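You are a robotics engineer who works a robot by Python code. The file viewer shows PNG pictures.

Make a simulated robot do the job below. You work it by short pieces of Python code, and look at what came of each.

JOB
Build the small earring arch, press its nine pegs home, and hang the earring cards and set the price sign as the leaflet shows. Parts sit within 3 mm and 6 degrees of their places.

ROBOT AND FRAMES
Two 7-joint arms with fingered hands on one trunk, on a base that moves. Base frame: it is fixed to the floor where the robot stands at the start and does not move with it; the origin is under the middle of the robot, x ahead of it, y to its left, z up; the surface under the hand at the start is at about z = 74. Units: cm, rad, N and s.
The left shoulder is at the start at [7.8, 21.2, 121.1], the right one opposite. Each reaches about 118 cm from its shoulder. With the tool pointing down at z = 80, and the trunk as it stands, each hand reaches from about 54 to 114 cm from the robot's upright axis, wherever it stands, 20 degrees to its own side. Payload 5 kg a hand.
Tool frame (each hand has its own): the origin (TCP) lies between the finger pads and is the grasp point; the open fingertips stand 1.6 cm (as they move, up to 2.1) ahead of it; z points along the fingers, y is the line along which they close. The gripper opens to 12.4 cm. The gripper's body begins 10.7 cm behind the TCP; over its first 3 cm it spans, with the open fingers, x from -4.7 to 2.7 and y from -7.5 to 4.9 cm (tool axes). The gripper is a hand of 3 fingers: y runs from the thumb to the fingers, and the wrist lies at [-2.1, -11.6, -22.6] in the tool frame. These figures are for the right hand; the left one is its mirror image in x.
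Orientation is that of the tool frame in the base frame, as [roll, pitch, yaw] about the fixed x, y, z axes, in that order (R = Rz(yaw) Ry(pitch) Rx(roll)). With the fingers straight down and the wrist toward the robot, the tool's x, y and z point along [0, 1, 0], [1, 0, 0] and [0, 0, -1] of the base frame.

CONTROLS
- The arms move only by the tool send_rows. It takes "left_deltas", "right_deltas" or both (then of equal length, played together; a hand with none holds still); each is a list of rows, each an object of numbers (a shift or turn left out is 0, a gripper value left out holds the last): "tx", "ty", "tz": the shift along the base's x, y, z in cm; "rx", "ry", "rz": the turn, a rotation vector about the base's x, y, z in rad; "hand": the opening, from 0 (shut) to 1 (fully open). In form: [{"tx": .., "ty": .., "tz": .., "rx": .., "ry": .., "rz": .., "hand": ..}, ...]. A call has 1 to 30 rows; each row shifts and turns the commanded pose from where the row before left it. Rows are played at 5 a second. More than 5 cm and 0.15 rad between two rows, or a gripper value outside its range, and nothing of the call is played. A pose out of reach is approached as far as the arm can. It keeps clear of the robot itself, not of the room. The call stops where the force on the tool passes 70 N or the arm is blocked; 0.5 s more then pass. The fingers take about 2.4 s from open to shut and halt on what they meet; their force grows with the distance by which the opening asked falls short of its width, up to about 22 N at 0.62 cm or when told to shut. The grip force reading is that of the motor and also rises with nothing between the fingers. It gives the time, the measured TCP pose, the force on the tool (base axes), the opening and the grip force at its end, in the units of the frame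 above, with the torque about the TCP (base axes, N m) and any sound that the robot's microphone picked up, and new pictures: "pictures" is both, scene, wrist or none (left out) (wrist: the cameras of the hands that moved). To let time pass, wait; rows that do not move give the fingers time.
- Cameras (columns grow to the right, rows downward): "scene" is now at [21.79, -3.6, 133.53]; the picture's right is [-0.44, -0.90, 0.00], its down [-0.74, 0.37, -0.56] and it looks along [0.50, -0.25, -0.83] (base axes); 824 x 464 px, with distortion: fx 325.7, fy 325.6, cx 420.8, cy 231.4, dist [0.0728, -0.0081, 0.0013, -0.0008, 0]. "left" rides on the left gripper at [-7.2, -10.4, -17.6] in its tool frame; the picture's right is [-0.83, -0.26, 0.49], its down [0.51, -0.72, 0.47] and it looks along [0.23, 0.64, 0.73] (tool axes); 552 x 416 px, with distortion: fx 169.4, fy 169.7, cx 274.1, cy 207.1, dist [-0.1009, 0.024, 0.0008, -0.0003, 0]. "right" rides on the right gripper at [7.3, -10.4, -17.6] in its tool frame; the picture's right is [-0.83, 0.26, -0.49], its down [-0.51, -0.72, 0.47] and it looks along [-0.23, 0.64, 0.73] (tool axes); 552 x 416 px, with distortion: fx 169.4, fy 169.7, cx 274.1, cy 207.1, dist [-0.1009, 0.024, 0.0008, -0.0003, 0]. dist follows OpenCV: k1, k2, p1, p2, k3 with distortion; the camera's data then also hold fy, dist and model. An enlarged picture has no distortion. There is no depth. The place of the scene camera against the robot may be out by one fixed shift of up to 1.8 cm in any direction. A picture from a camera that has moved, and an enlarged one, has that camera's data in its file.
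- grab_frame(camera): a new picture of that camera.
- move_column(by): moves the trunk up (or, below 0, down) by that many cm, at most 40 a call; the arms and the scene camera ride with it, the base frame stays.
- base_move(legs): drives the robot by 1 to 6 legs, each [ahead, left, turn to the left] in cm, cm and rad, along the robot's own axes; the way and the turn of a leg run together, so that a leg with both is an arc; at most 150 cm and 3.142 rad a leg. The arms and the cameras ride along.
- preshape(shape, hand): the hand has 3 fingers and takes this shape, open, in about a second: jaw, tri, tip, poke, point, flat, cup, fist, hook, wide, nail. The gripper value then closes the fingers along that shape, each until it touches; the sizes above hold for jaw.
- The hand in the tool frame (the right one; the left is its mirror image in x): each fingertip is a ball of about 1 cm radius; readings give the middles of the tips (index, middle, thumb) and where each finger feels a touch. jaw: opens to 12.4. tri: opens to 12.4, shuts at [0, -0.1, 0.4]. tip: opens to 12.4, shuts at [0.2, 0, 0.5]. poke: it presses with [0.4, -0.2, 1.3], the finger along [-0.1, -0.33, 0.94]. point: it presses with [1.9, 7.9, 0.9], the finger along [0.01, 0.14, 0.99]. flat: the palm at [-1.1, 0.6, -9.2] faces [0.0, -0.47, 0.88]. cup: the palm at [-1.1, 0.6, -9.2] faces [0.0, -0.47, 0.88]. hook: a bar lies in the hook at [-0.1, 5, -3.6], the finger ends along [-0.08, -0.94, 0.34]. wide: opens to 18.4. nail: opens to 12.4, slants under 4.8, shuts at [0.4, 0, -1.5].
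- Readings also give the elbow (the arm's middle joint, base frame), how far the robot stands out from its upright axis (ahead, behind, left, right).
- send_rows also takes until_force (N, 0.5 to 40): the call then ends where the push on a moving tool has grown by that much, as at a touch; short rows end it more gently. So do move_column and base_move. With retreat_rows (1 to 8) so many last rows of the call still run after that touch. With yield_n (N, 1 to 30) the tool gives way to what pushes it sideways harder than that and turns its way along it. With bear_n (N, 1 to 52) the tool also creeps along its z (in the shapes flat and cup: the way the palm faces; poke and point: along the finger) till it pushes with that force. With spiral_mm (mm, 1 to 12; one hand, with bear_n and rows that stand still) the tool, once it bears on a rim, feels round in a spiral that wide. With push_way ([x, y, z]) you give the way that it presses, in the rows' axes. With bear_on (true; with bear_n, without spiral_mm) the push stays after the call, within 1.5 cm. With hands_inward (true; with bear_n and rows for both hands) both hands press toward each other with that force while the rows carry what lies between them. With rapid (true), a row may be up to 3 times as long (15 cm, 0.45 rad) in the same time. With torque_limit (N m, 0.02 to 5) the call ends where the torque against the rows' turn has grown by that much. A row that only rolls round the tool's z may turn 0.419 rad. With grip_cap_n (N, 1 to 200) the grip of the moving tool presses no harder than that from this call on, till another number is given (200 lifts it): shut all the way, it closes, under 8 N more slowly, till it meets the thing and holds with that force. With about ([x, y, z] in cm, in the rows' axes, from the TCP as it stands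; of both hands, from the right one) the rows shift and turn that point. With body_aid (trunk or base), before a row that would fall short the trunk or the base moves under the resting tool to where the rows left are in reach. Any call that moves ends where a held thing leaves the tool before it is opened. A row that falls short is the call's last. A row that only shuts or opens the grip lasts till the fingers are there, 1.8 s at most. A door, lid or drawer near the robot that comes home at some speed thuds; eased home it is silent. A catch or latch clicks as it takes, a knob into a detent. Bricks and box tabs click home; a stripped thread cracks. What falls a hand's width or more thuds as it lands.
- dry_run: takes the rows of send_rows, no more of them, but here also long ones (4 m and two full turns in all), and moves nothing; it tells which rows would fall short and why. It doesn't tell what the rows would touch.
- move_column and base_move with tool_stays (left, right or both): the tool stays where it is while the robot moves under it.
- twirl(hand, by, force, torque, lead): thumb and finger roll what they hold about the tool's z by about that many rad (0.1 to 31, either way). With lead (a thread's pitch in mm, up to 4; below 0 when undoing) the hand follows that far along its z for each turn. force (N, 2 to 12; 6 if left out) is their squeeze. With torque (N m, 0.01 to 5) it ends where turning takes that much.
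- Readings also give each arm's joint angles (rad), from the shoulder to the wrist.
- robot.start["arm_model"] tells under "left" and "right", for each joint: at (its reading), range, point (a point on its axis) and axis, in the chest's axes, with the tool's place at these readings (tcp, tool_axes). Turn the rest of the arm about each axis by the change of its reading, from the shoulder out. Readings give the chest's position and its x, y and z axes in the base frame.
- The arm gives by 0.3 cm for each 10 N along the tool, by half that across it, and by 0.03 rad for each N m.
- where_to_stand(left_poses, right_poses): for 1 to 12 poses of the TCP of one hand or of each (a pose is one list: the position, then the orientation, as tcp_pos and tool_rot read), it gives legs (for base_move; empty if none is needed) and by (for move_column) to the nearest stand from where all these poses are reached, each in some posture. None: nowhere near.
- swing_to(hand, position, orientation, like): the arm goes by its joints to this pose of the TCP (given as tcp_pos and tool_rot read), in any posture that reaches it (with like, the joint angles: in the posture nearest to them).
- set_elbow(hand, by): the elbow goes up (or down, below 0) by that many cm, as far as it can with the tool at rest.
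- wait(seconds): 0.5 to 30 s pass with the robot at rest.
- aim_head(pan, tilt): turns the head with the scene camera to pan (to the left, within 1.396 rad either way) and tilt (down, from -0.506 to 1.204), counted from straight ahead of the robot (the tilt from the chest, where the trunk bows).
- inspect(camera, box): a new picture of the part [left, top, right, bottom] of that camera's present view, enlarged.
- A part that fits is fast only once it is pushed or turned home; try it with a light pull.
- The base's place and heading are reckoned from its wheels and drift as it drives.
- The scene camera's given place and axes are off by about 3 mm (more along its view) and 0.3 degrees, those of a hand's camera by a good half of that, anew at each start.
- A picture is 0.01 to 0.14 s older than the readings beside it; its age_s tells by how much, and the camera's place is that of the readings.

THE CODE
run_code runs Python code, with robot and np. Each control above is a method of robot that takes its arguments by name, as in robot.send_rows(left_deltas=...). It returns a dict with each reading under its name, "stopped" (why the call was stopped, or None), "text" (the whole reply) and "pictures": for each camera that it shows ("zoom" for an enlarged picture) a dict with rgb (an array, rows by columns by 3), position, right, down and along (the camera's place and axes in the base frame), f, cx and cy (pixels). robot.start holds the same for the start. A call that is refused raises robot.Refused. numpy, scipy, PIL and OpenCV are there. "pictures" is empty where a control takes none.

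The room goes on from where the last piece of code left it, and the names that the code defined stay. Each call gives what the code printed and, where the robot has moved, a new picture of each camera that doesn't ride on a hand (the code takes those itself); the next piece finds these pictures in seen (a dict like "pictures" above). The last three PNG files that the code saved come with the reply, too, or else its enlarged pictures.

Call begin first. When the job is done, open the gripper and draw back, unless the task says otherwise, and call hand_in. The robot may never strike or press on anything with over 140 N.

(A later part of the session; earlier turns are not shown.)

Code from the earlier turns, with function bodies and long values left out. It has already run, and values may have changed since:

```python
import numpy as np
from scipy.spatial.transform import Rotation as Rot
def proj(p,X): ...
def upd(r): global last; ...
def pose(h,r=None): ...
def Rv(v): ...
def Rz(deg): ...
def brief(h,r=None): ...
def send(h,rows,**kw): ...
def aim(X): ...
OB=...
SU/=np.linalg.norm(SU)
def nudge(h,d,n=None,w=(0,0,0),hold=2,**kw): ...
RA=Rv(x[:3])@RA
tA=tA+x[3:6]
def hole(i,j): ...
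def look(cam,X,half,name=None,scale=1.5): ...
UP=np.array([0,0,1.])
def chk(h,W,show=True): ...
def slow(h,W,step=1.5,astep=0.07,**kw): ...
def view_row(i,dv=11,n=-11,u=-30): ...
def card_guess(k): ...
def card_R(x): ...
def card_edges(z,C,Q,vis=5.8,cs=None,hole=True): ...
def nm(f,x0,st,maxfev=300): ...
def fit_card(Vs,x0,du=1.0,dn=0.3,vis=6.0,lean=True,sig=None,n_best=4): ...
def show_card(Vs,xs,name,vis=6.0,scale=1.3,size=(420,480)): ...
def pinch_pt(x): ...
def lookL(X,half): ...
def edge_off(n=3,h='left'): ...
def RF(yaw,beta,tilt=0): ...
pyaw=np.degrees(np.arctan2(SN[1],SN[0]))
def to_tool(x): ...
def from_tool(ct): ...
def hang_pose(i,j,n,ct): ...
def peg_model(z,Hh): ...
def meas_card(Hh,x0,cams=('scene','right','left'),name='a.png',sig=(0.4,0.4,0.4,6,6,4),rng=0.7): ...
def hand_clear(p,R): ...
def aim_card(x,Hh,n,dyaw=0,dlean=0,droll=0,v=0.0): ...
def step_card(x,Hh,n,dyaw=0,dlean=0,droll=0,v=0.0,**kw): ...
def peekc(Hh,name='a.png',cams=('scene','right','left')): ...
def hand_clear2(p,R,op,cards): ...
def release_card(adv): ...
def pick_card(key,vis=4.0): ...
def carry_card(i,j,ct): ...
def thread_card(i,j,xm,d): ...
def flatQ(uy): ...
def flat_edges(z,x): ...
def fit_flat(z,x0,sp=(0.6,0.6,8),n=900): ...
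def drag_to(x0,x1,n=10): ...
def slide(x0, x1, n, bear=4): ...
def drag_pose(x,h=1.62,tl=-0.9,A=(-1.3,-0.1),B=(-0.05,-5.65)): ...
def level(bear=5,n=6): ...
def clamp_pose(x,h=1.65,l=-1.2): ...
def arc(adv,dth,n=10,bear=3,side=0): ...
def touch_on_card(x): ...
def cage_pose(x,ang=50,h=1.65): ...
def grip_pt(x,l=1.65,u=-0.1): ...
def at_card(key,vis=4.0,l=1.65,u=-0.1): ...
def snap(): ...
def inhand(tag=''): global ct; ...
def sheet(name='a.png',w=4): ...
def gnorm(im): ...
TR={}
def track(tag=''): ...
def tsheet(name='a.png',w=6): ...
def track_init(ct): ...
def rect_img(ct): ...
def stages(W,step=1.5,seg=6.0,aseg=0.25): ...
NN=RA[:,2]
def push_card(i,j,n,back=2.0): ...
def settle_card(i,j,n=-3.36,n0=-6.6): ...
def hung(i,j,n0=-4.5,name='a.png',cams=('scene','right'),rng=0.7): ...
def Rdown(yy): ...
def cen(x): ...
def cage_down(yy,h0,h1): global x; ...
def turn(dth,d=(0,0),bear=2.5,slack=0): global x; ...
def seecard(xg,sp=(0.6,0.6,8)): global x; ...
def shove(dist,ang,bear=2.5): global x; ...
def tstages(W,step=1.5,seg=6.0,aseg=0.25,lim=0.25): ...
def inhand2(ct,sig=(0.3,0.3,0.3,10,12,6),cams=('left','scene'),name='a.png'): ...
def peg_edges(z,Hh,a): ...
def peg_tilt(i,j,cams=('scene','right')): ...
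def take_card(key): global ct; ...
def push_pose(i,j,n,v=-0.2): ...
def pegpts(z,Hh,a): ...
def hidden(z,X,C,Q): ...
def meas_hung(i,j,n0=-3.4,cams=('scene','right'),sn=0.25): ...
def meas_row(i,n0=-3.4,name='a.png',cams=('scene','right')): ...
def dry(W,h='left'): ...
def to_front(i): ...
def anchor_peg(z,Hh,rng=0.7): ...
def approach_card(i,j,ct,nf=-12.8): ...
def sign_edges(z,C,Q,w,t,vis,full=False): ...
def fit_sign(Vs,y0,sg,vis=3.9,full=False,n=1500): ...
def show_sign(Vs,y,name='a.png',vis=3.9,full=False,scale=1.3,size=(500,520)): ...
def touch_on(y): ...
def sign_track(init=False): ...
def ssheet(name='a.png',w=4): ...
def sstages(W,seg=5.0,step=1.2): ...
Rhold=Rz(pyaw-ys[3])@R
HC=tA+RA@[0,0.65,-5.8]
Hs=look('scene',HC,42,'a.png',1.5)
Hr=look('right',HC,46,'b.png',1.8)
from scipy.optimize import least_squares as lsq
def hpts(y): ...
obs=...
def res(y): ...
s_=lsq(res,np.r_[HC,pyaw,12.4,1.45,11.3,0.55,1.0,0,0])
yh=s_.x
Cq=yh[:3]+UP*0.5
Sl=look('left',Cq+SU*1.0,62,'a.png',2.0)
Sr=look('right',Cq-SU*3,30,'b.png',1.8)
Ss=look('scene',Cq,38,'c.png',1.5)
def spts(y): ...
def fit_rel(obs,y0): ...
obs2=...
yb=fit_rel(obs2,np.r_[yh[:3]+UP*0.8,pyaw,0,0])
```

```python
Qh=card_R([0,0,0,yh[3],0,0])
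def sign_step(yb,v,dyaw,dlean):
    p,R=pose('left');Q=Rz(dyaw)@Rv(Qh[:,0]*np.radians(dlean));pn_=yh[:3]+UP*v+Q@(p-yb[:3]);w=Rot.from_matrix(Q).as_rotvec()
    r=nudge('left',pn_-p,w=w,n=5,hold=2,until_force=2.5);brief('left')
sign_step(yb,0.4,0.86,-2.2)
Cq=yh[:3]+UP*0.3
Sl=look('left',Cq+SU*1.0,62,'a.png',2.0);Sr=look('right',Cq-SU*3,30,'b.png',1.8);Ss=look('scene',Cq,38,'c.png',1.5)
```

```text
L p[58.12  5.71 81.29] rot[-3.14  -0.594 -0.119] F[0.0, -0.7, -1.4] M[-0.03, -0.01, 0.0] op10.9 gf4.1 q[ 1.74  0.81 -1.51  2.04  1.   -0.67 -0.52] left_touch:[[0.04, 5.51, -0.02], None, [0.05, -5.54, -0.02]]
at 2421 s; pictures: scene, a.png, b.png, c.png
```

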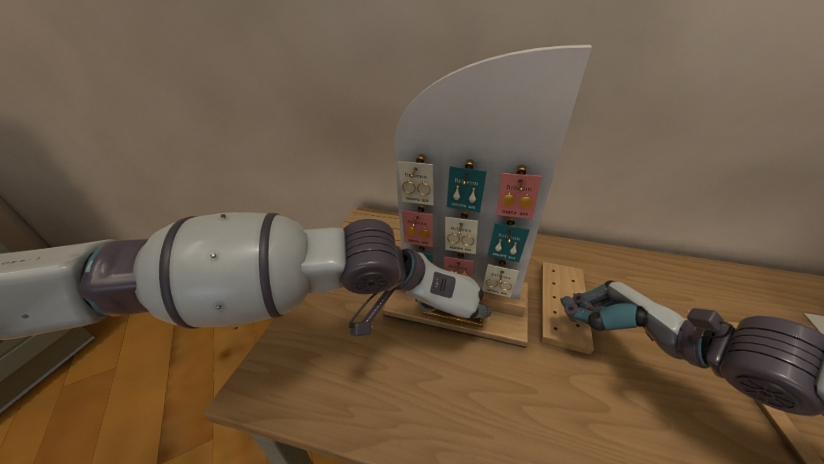

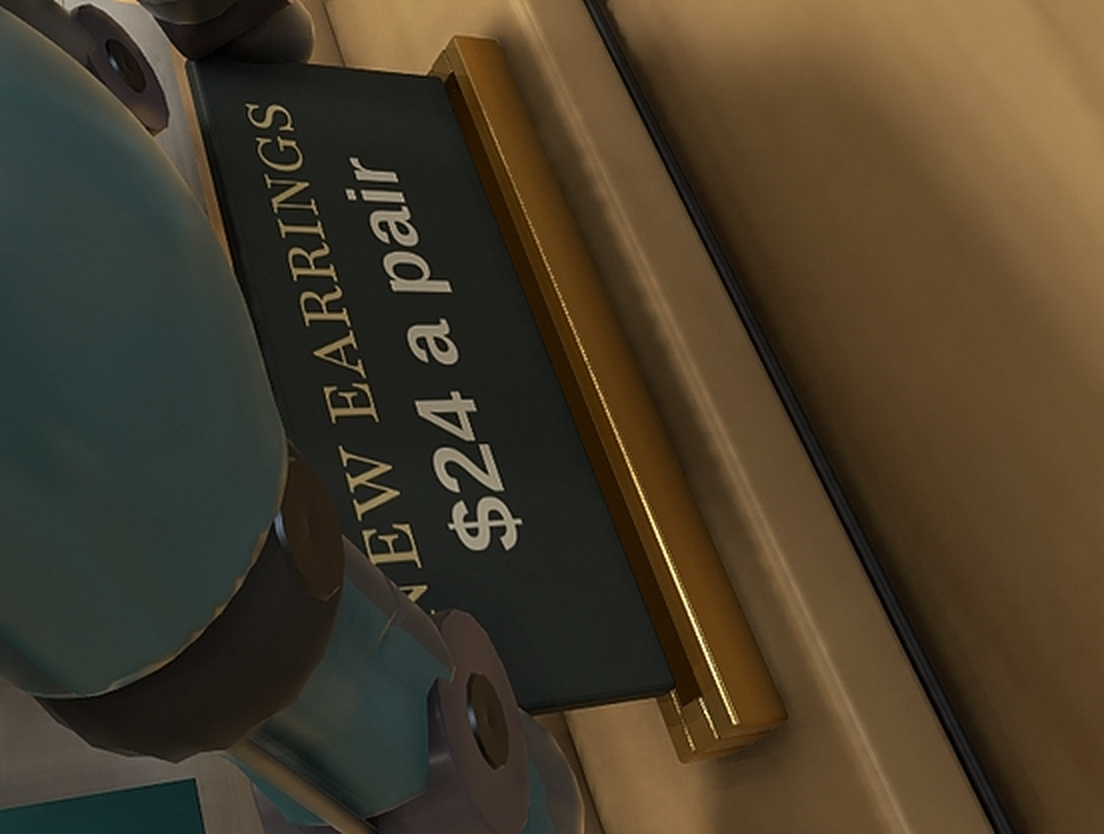

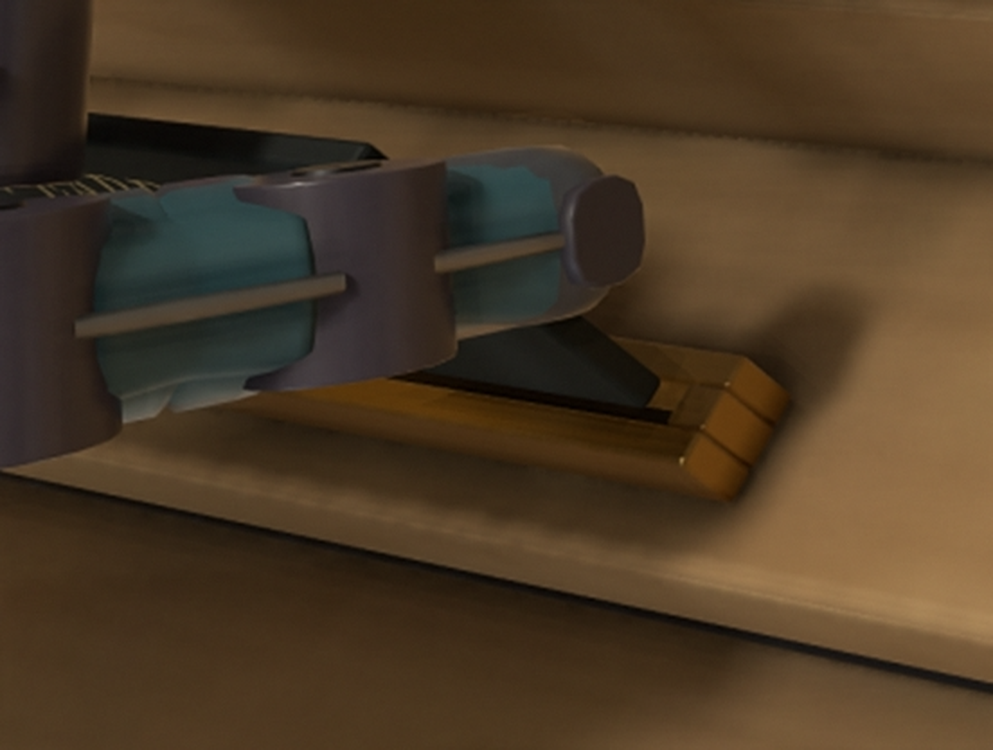

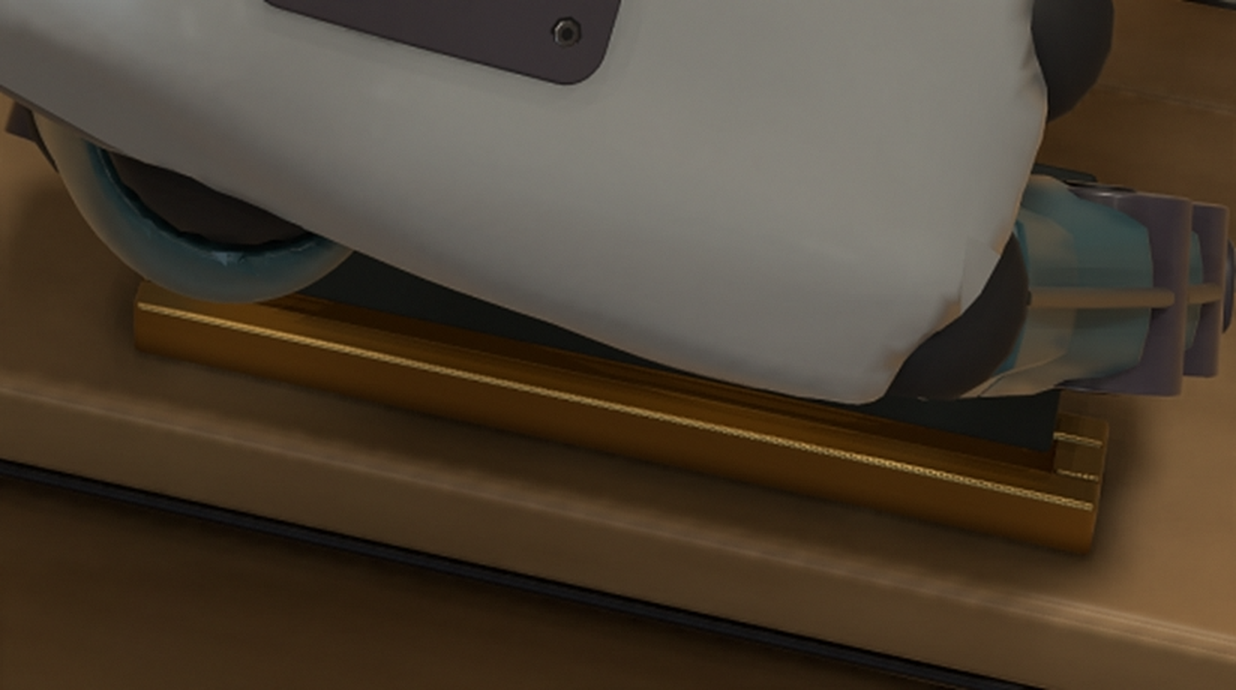

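```python
obs2=[(Sl,2.0,dict(bl=(682,763),fr=(455,35),frb=(496,39),flb=(788,719),sbl=(679,708),sfl=(701,697),sfr=(453,69),FBR=(442,77),FBL=(675,687),BTR=(187,63))),
 (Sr,1.8,dict(br=(747,355),fr=(683,470),frb=(731,502),brb=(792,397),sbr=(690,382),sfr=(668,423),BBR=(660,381),FBR=(645,406),BTR=(371,143))),
 (Ss,1.5,dict(br=(1109,421),fr=(1093,509),fl=(138,306),flb=(134,351),frb=(1089,554),sfr=(1054,472),FBR=(1052,452)))]
yb=fit_rel(obs2,np.r_[yh[:3]+UP*0.4,pyaw,0,0])
```

```text
bottom centre rel slot u,v,n [-0.03  0.36 -0.07] yaw 0.18 lean 0.5 roll 0.36 size [10.98  4.89  0.32] shifts [ 0.28  0.05  0.19  0.09 -0.03 -0.24 -0.05  0.1   0.15] res 4.9 1.4
at 2421 s; pictures: none, as the robot has not moved
```

```python
z0=pose('left')[0][2]
r=nudge('left',Qh@[0.03,-0.1,0.06],n=1,hold=1)
r=nudge('left',[0,0,-0.7],n=8,hold=2,until_force=2.0);brief('left');sign_track();print('down',z0-pose('left')[0][2])
Sl=look('left',Cq+SU*1.0,62,'a.png',1.6);Sr=look('right',Cq-SU*3,30,'b.png',1.4)
```

```text
L p[58.19  5.89 80.43] rot[-3.14  -0.594 -0.119] F[0.1, -0.6, -0.1] M[0.03, 0.03, -0.02] op10.9 gf4.4 q[ 1.72  0.81 -1.52  2.03  1.   -0.66 -0.53] left_touch:[[0.0, 5.46, 0.01], None, [0.04, -5.53, -0.06]]
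2423.7 [58.2  5.9 80.4] [(0.04, 0.04, 0.98), (0.0, 0.0, 0.97)] 10.9 [[0.0, 5.46, 0.01], None, [0.04, -5.53, -0.06]] [0.1, -0.6, -0.1] 
down 0.8599999999999994
at 2424 s; pictures: scene, a.png, b.png
```

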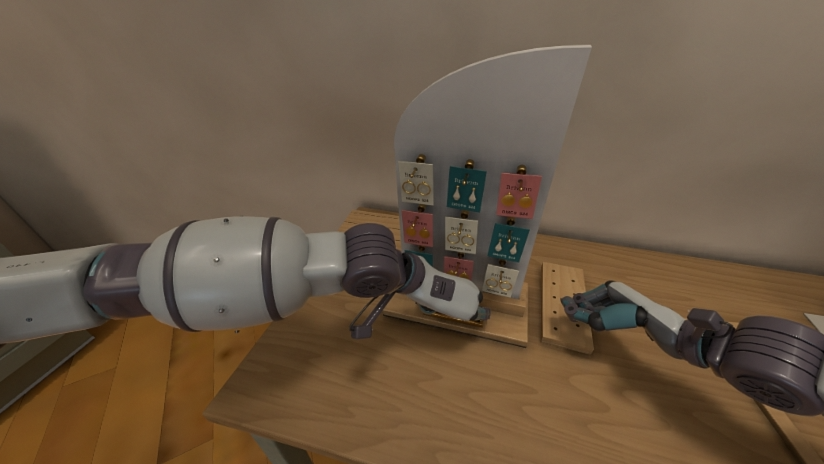

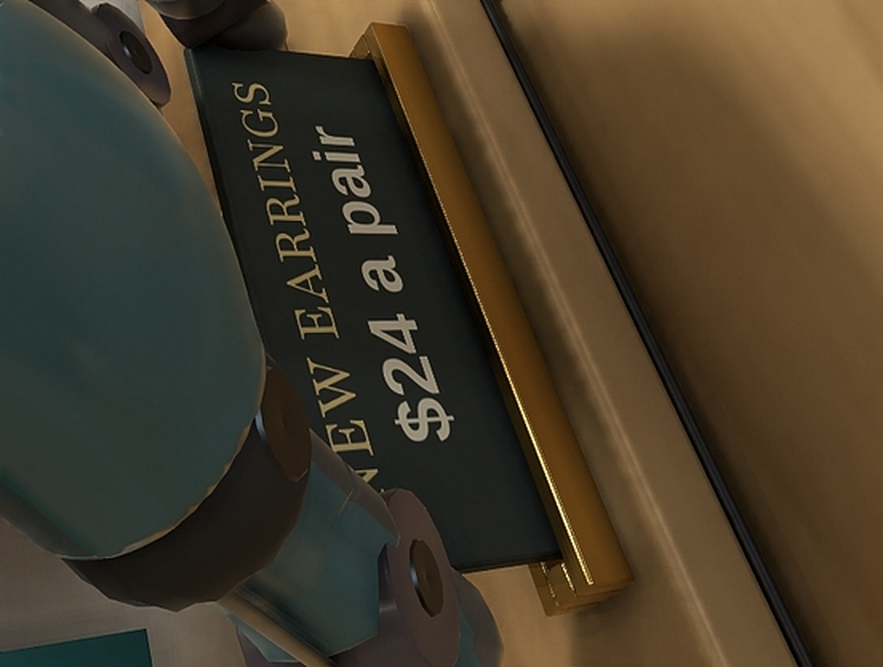

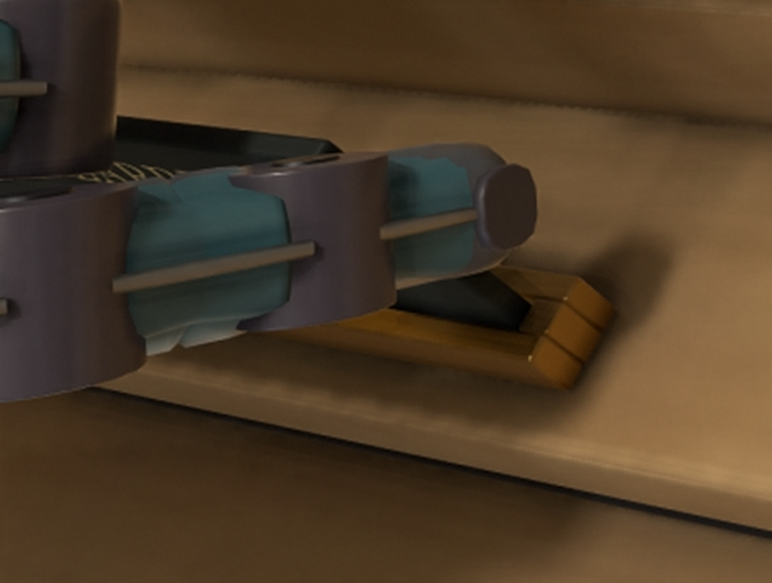

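```python
r=nudge('left',[0,0,-0.75],n=15,hold=1,until_force=1.6);brief('left');print('down',z0-pose('left')[0][2])
r=upd(robot.wait(seconds=1.5));brief('left');sign_track()
Sl=look('left',Cq+SU*1.0,62,'a.png',1.6);Sr=look('right',Cq-SU*3+UP*1.5,34,'b.png',1.4)
```

```text
L p[58.22  5.77 80.13] rot[-3.14  -0.594 -0.119] F[-0.4, 0.3, 0.8] M[-0.03, -0.04, -0.01] op10.88 gf4.0 q[ 1.72  0.81 -1.52  2.02  0.99 -0.66 -0.53] STOP:stopped in row 13 (left hand): the force on the tool changed by as much as was asked; the commanded pose now lies on the row's line, as far along as the tool got left_touch:[[0.1, 5.51, -0.01], None, [0.11, -5.59, 0.08]]
down 1.1600000000000108
L p[58.22  5.77 80.12] rot[-3.14  -0.594 -0.119] F[0.0, -0.1, 0.2] M[-0.02, 0.03, -0.03] op10.89 gf4.1 q[ 1.72  0.81 -1.52  2.02  0.99 -0.66 -0.53] left_touch:[[0.08, 5.48, 0.04], None, [0.21, -5.54, 0.01]]
2428.4 [58.2  5.8 80.1] [(0.04, 0.08, 0.98), (0.04, 0.04, 0.98)] 10.89 [[0.08, 5.48, 0.04], None, [0.21, -5.54, 0.01]] [0.0, -0.1, 0.2]
at 2428 s; pictures: scene, a.png, b.png
```

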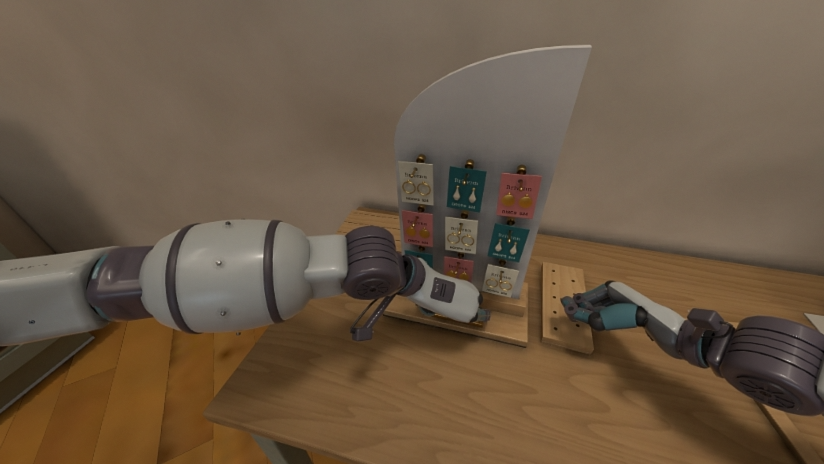

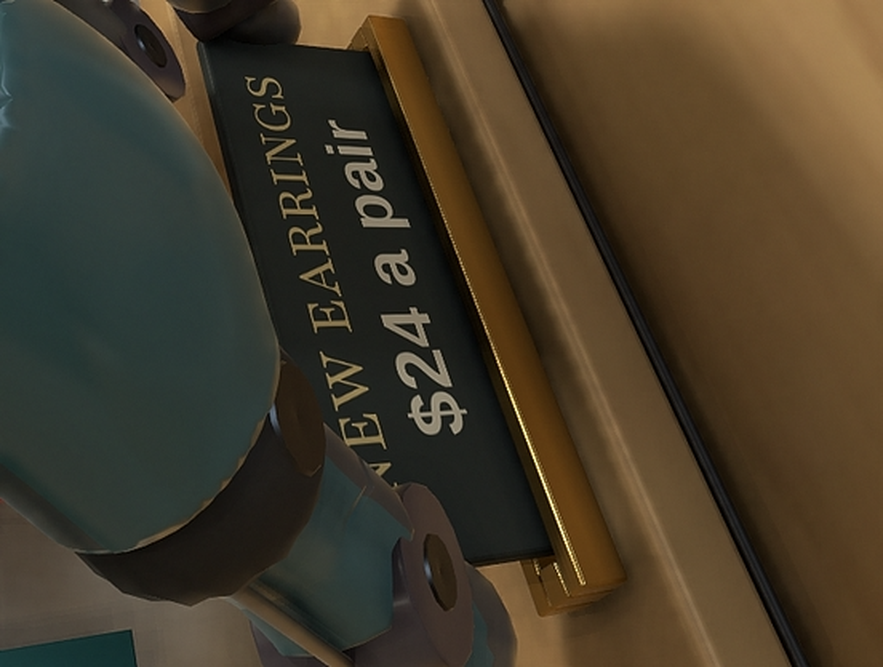

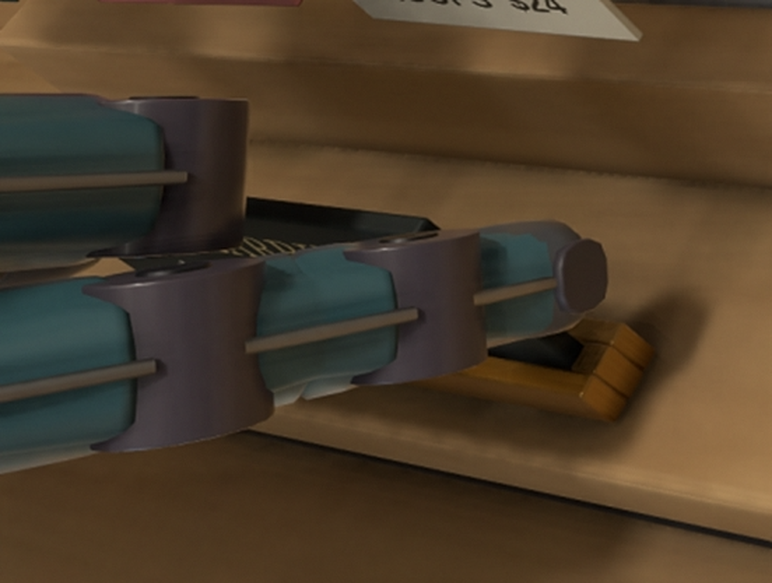

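```python
for k in range(3):
    r=nudge('left',[0,0,-0.08],n=1,hold=5);print(r['left_wrist_force'],[l for l in r['text'].split('\n') if 'mean' in l or 'sound' in l]);sign_track()
    if r['left_wrist_force'][2]>2.0: break
```

```text
[0.6, -0.5, 0.6] ['left_mean force: [0.07, 0.47, 1.54]', 'right_mean force: [0.27, 0.12, -0.13]']
2429.6 [58.2  5.8 80. ] [(0.04, 0.12, 0.99), (0.04, 0.12, 0.99)] 10.89 [[0.14, 5.5, 0.08], None, [0.17, -5.51, 0.0]] [0.6, -0.5, 0.6] 
[-1.1, -0.4, 0.3] ['left_mean force: [0.13, 0.12, 1.51]', 'right_mean force: [-0.29, 0.11, -0.17]']
2430.9 [58.2  5.8 80. ] [(0.04, 0.12, 0.99), (0.04, 0.12, 0.99)] 10.89 [[0.06, 5.47, -0.02], None, [0.16, -5.53, 0.1]] [-1.1, -0.4, 0.3] 
[0.2, 0.0, 2.3] ['left_mean force: [0.1, 0.61, 1.78]', 'right_mean force: [-0.23, -0.03, -0.08]']
2432.2 [58.2  5.8 79.8] [(0.0, 0.24, 0.98), (0.0, 0.24, 0.97)] 10.85 [[0.1, 5.52, 0.07], None, [0.14, -5.53, 0.07]] [0.2, 0.0, 2.3]
at 2432 s; pictures: scene, 3270_zoom.png, 3272_zoom.png, 3274_zoom.png
```

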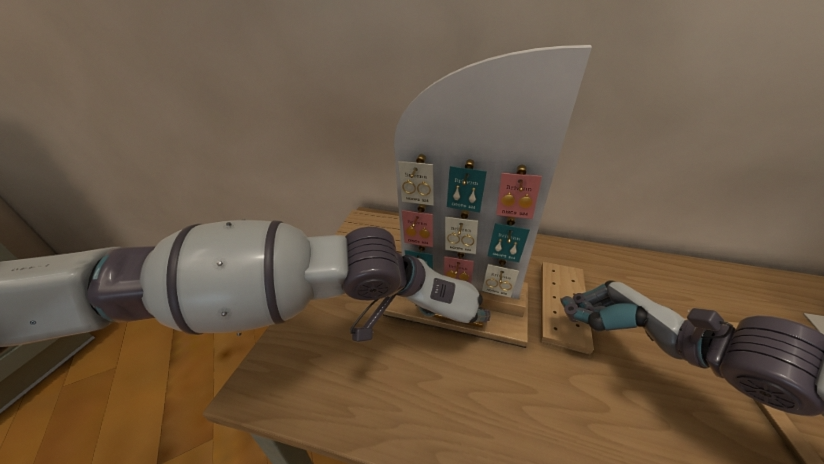

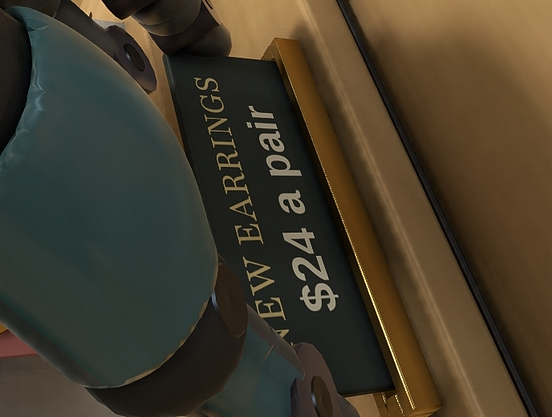

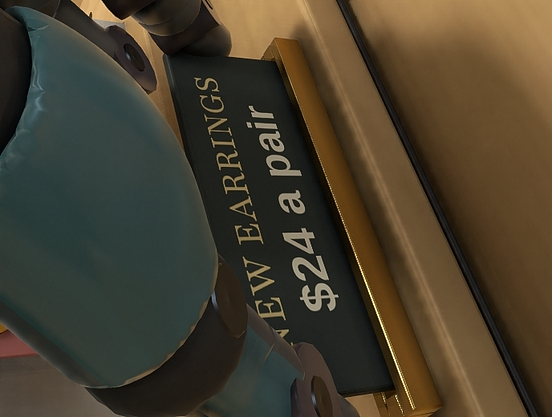

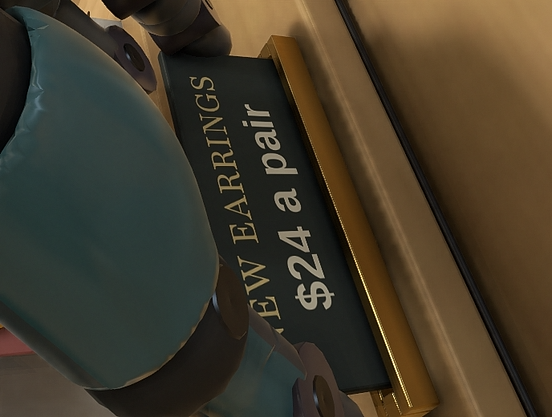

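```python
r=nudge('left',[0,0,0.08],n=1,hold=3)
r=send('left',[{'hand':0.9},{},{},{'hand':0.95},{},{'hand':1.0},{},{},{}]);brief('left');print(r['left_fingertips']);sign_track()
r=nudge('left',UP*1.2-Qh[:,2]*2.0,n=8,hold=0,until_force=3);r=nudge('left',UP*1.0-Qh[:,2]*4,n=4,hold=2,until_force=3);brief('left')
Cq=yh[:3]+UP*1.8
Sl=look('left',Cq+SU*1.0,62,'a.png',1.8);Sr=look('right',Cq-SU*1,46,'b.png',1.8)
```

```text
L p[58.23  5.75 79.89] rot[-3.14  -0.592 -0.12 ] F[0.4, 0.7, 0.5] M[0.02, -0.03, 0.01] op11.82 gf0.0 q[ 1.71  0.81 -1.52  2.02  0.99 -0.66 -0.53]
[[-0.05, 7.15, 0.36], [1.28, -0.44, -5.67], [0.02, -7.23, 0.2]]
2440.5 [58.2  5.8 79.9] [(0.08, 0.28, 0.97), (0.08, 0.28, 0.93)] 11.82 None [0.4, 0.7, 0.5] 
L p[52.26  6.54 82.03] rot[-3.14  -0.592 -0.12 ] F[0.6, 0.1, 0.1] M[0.0, -0.02, 0.0] op11.82 gf0.0 q[ 1.68  0.87 -1.48  2.18  0.89 -0.73 -0.42]
at 2445 s; pictures: scene, a.png, b.png
```

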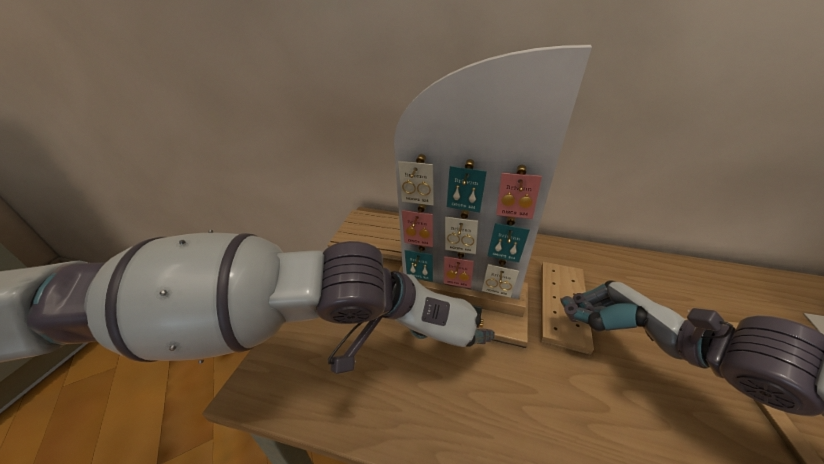

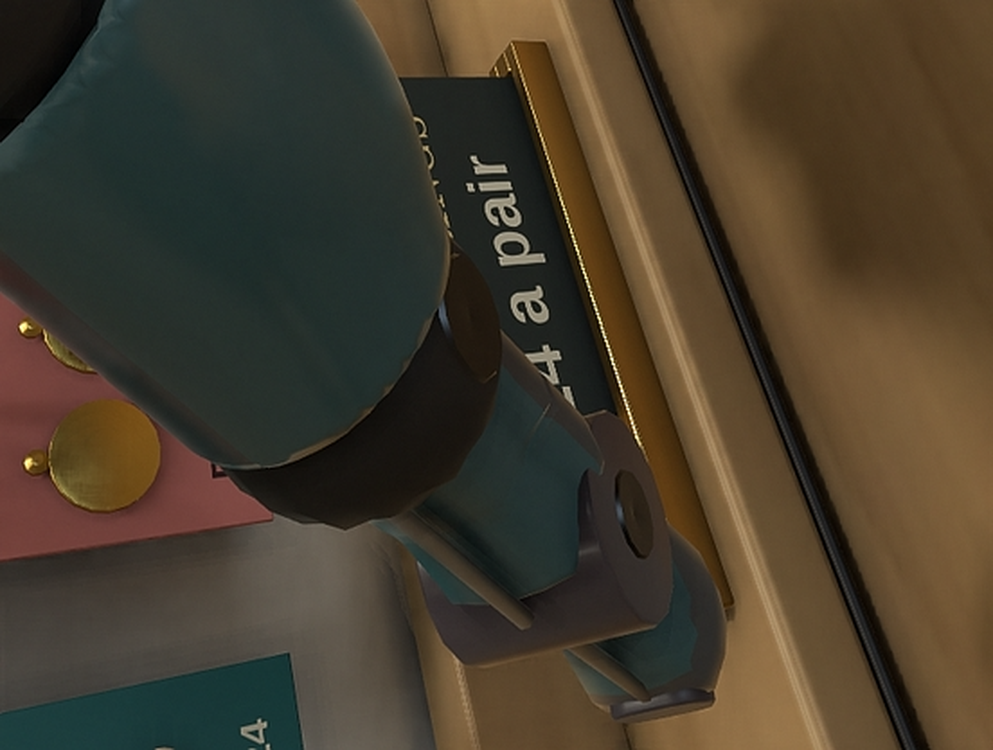

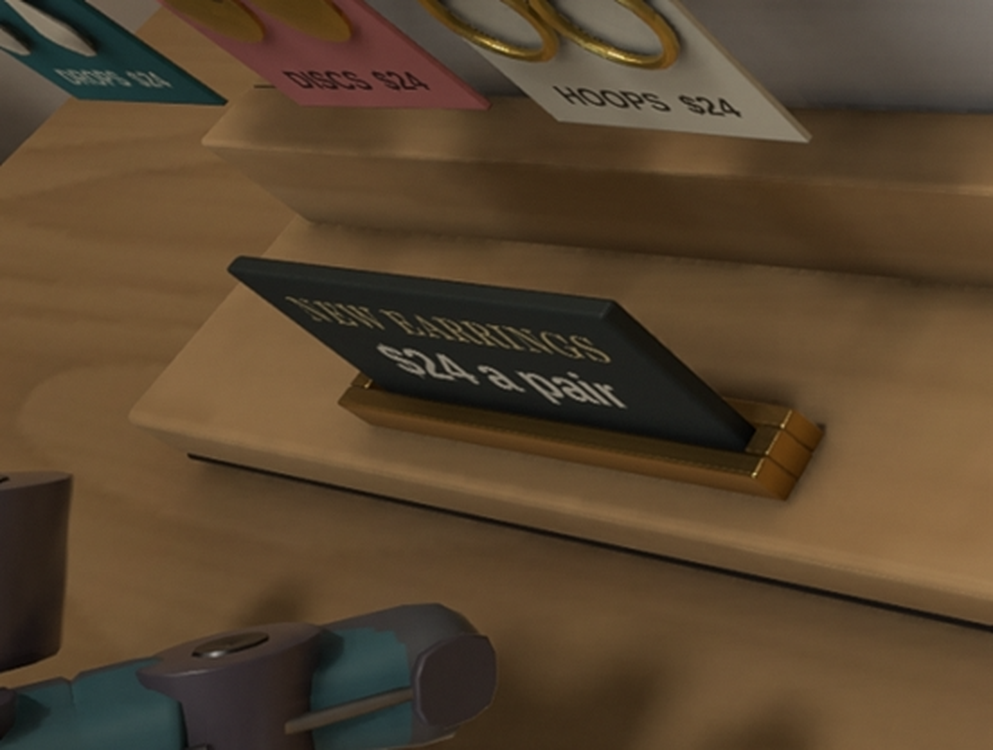

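```python
p,R=pose('left');slow('left',[(tA+RA@[22,8,-12],R)],2.5,0.1)
Ss=look('scene',Cq,42,'c.png',1.5);Sr=look('right',Cq-SU*1,46)
yq=fit_sign([Sr,Ss],np.r_[yh[:3]+UP*4.0,pyaw,0,0,11.0,0.32],[0.15,0.15,0.15,0.7,5,0.5,0.05,0.02],vis=3.9);show_sign([Sr,Ss],yq,scale=1.3,size=(700,480))
print(Qh.T@(yq[:3]-yh[:3]))
```

```text
L p[54.84 28.54 83.98] rot[ 3.137 -0.591 -0.117] F[0.5, 0.2, -0.4] M[0.0, -0.02, -0.01] op11.82 gf0.1 q[ 1.76  1.28 -1.51  2.11  1.61 -0.57 -1.19]
sign [58.66  5.8  81.31 -7.82  2.33  0.07 10.98  0.32] 0.72
[0.013 3.954 0.227]
at 2447 s; pictures: scene, c.png, a.png
```

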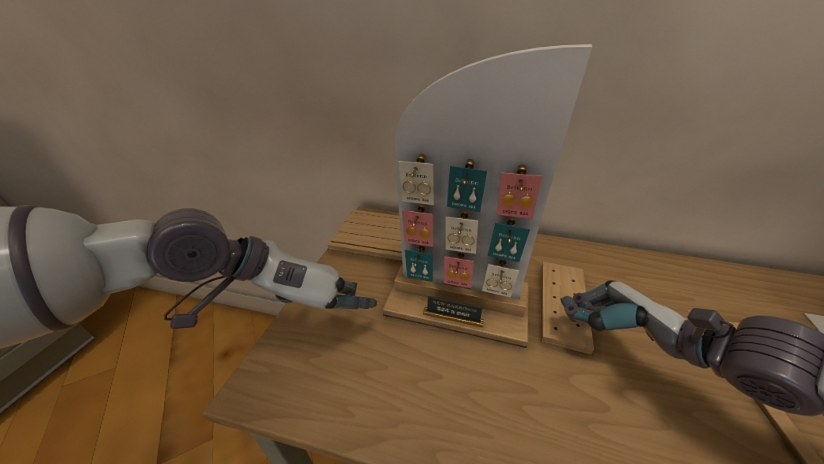

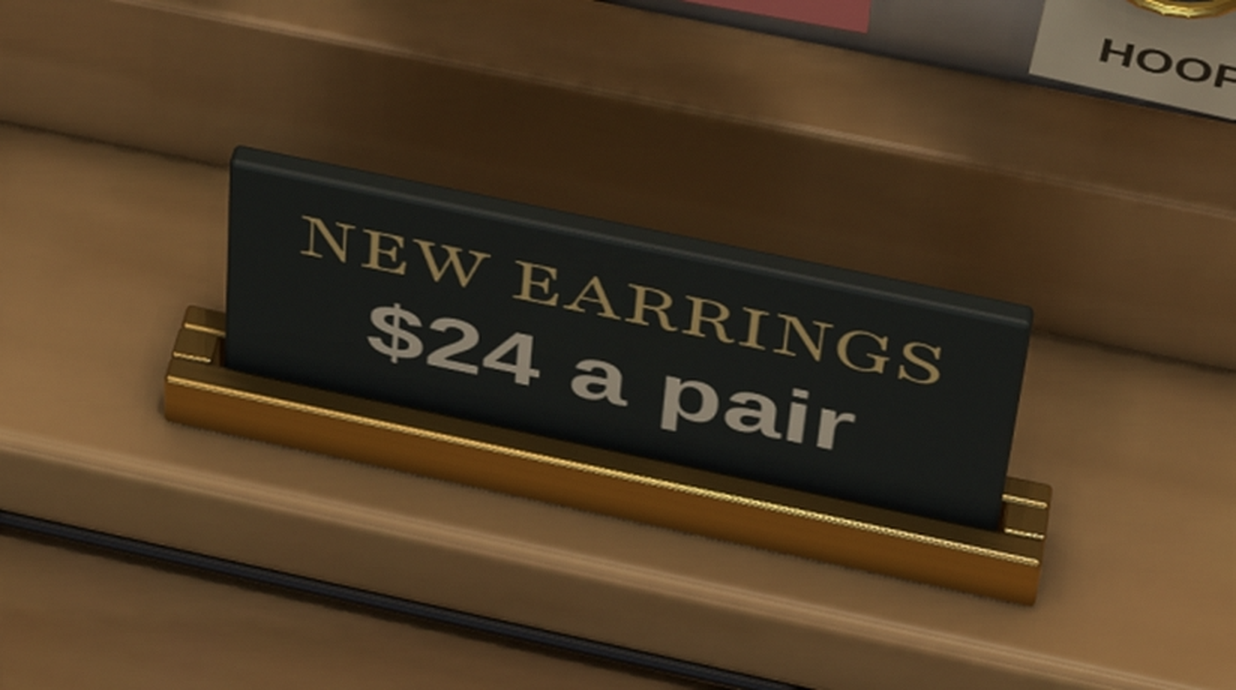

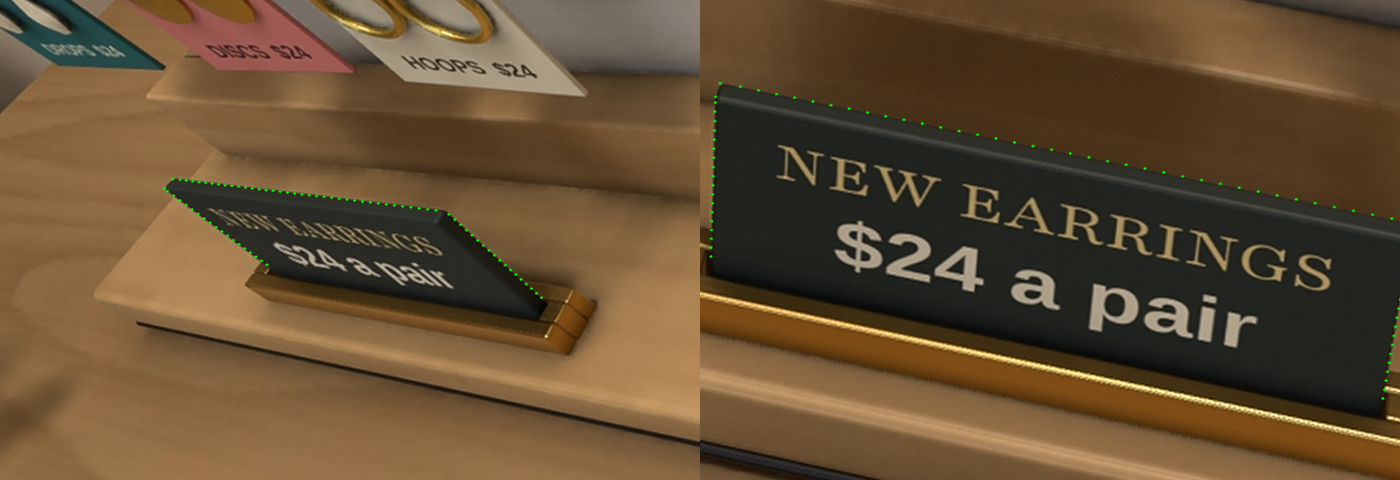

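```python
W=[view_row(0,10,-14,-36),view_row(0,10,-5.5,-36)];chk('right',W);print([ (RA.T@(w[0]-tA)).round(1) for w in W])
slow('right',W,2.5,0.1)
Sr=look('right',yh[:3]+UP*2,40,'a.png',2.0);Sr2=look('right',hole(0,1)-NN*3-UP*3,70,'b.png',2.0)
```

```text
[ 2.07  1.33 -2.03  1.98  1.64 -0.11  0.82] 0.0 {'table': (7.1, 'pip'), 'panel': (9.9, 'pip')}
[ 1.89  1.22 -1.77  1.77  2.02 -0.22  0.45] 0.0 {'table': (8.8, 'pip')}
[array([-26.6,   6.7,  -4.9]), array([-26.6,   6.7,   3.6])]
R p[ 64.17 -21.74  83.14] rot[-3.082 -0.876  1.443] F[0.2, -0.2, 0.1] M[-0.03, 0.0, -0.02] op11.89 gf0.0 q[ 1.88  1.21 -1.76  1.77  2.01 -0.23  0.46]
at 2449 s; pictures: scene, a.png, b.png
```

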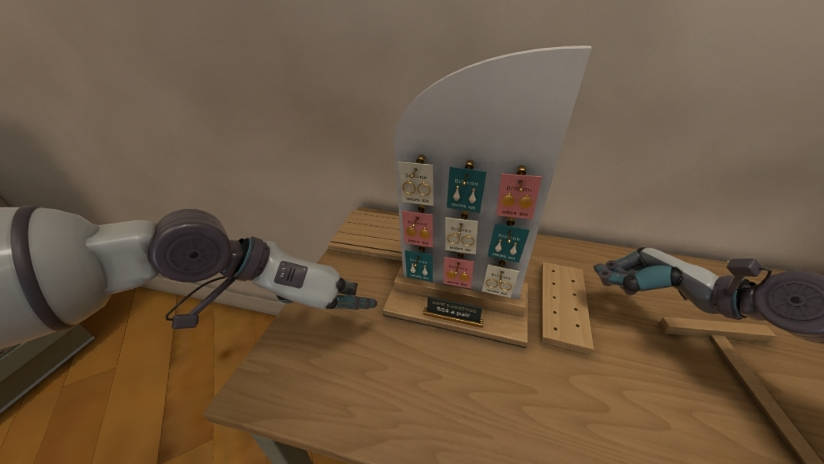

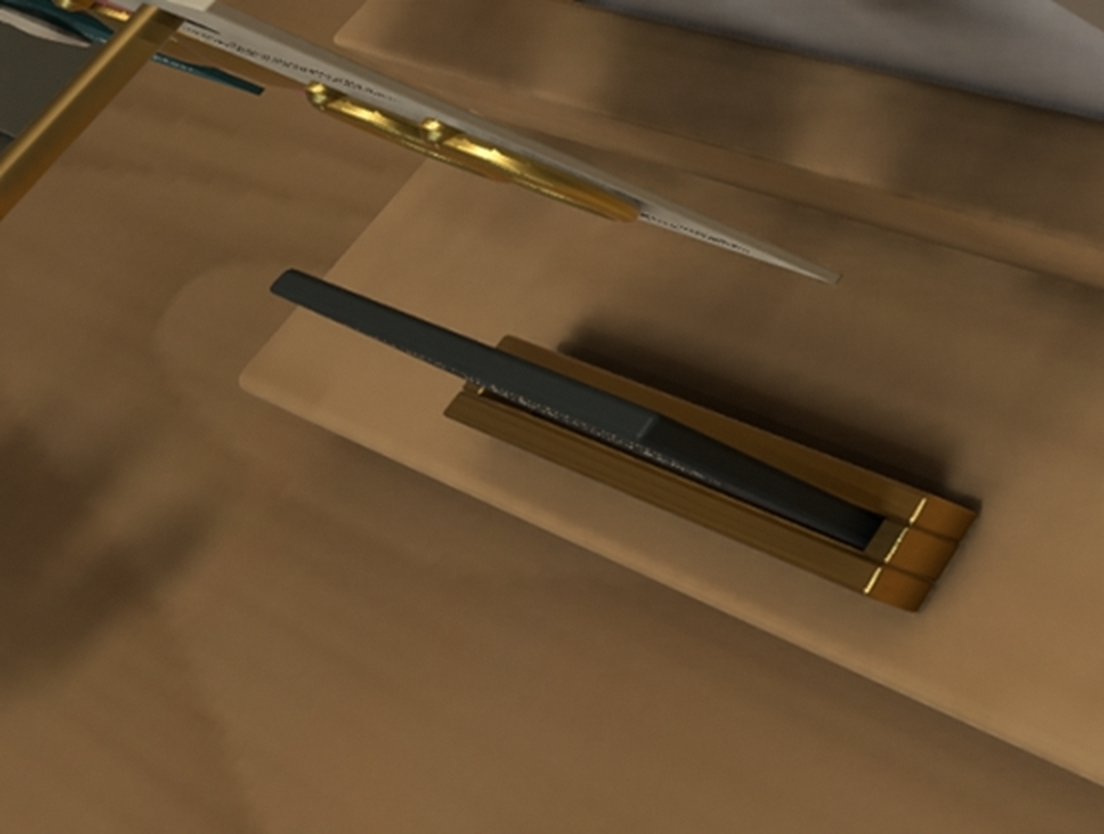

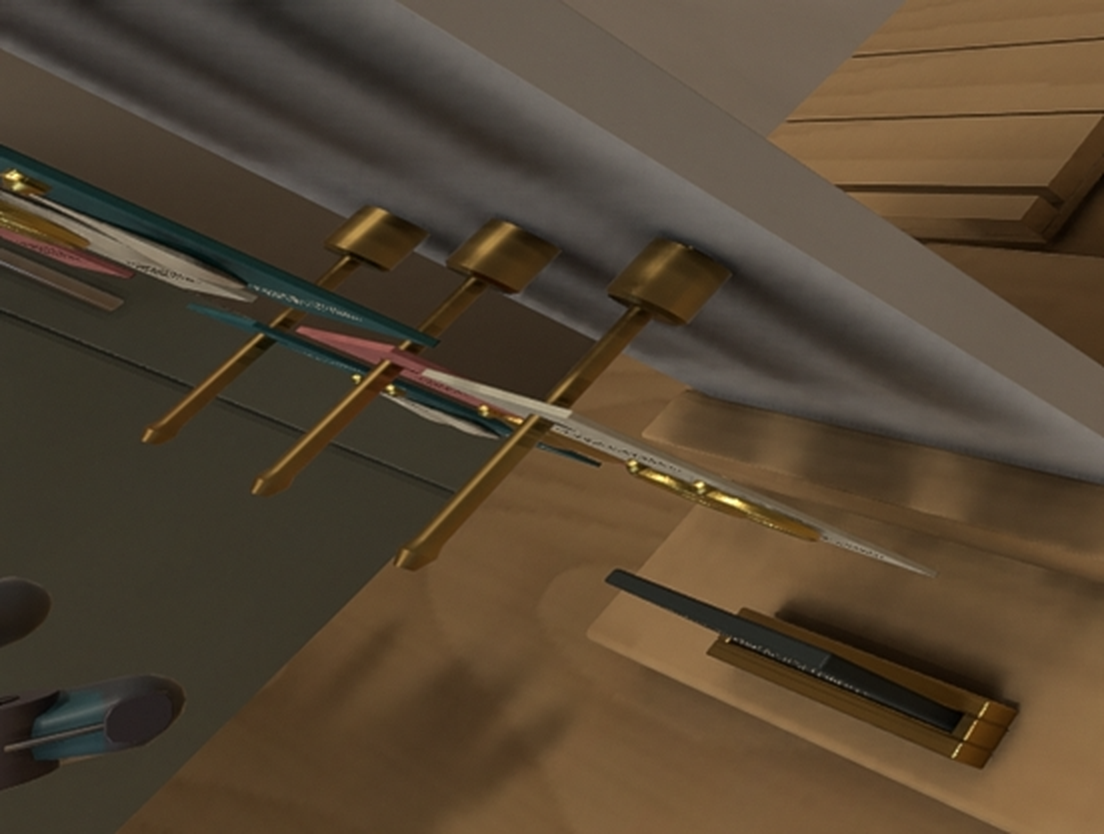

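```python
def spts(y):
    Q=card_R(y);w,h,t=y[6:9];P=lambda u,v,n:y[:3]+Q@[u*w/2,v*h,n*t/2]
    return dict(FBR=P(-1,0,-1),FBL=P(1,0,-1),BBR=P(-1,0,1),BBL=P(1,0,1),BTR=P(-1,1,1),BTL=P(1,1,1),FTR=P(-1,1,-1),FTL=P(1,1,-1),MFR=P(-1,0.185,-1),MBR=P(-1,0.185,1),MFL=P(1,0.185,-1))
obs3=[(Sr,2.0,dict(bl=(505,335),br=(927,495),fr=(865,597),fl=(443,412),frb=(917,612),brb=(980,508),sbr=(886,515),sfr=(864,551),BTL=(291,268),FTL=(269,291),BTR=(658,412),FTR=(641,440),MBR=(880,514),MFR=(862,543))),
 (Ss,1.5,dict(bl=(188,305),br=(1052,485),fr=(1039,563),fl=(167,379),flb=(164,419),frb=(1033,605),BTL=(236,145),BTR=(1034,308),FTR=(1031,326),FTL=(231,161)))]
yb=fit_rel(obs3,np.r_[yh[:3]-UP*0.9,pyaw,0,0]);print('top n',(Qh.T@(yb[:3]+card_R(yb)[:,1]*4.9-yh[:3])).round(2))
```

```text
bottom centre rel slot u,v,n [-0.04 -0.85  0.01] yaw -0.12 lean 2.7 roll 0.04 size [10.96  4.84  0.35] shifts [-0.09  0.05 -0.07 -0.04  0.07  0.12] res 4.5 1.6
top n [-0.04  4.05  0.24]
at 2449 s; pictures: none, as the robot has not moved
```

```python
print(OB['leaf'])
o,e1,e2=OB['leaf'];LC=o+e1/2+e2/2
aim(LC)
z=look('scene',LC,90,'a.png',1.6)
```

```text
(array([  50.07 , -104.542,   74.27 ]), array([ 5.102, 41.628,  0.   ]), array([14.322, -2.016, 26.64 ]))
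at 2451 s; pictures: scene, a.png
```

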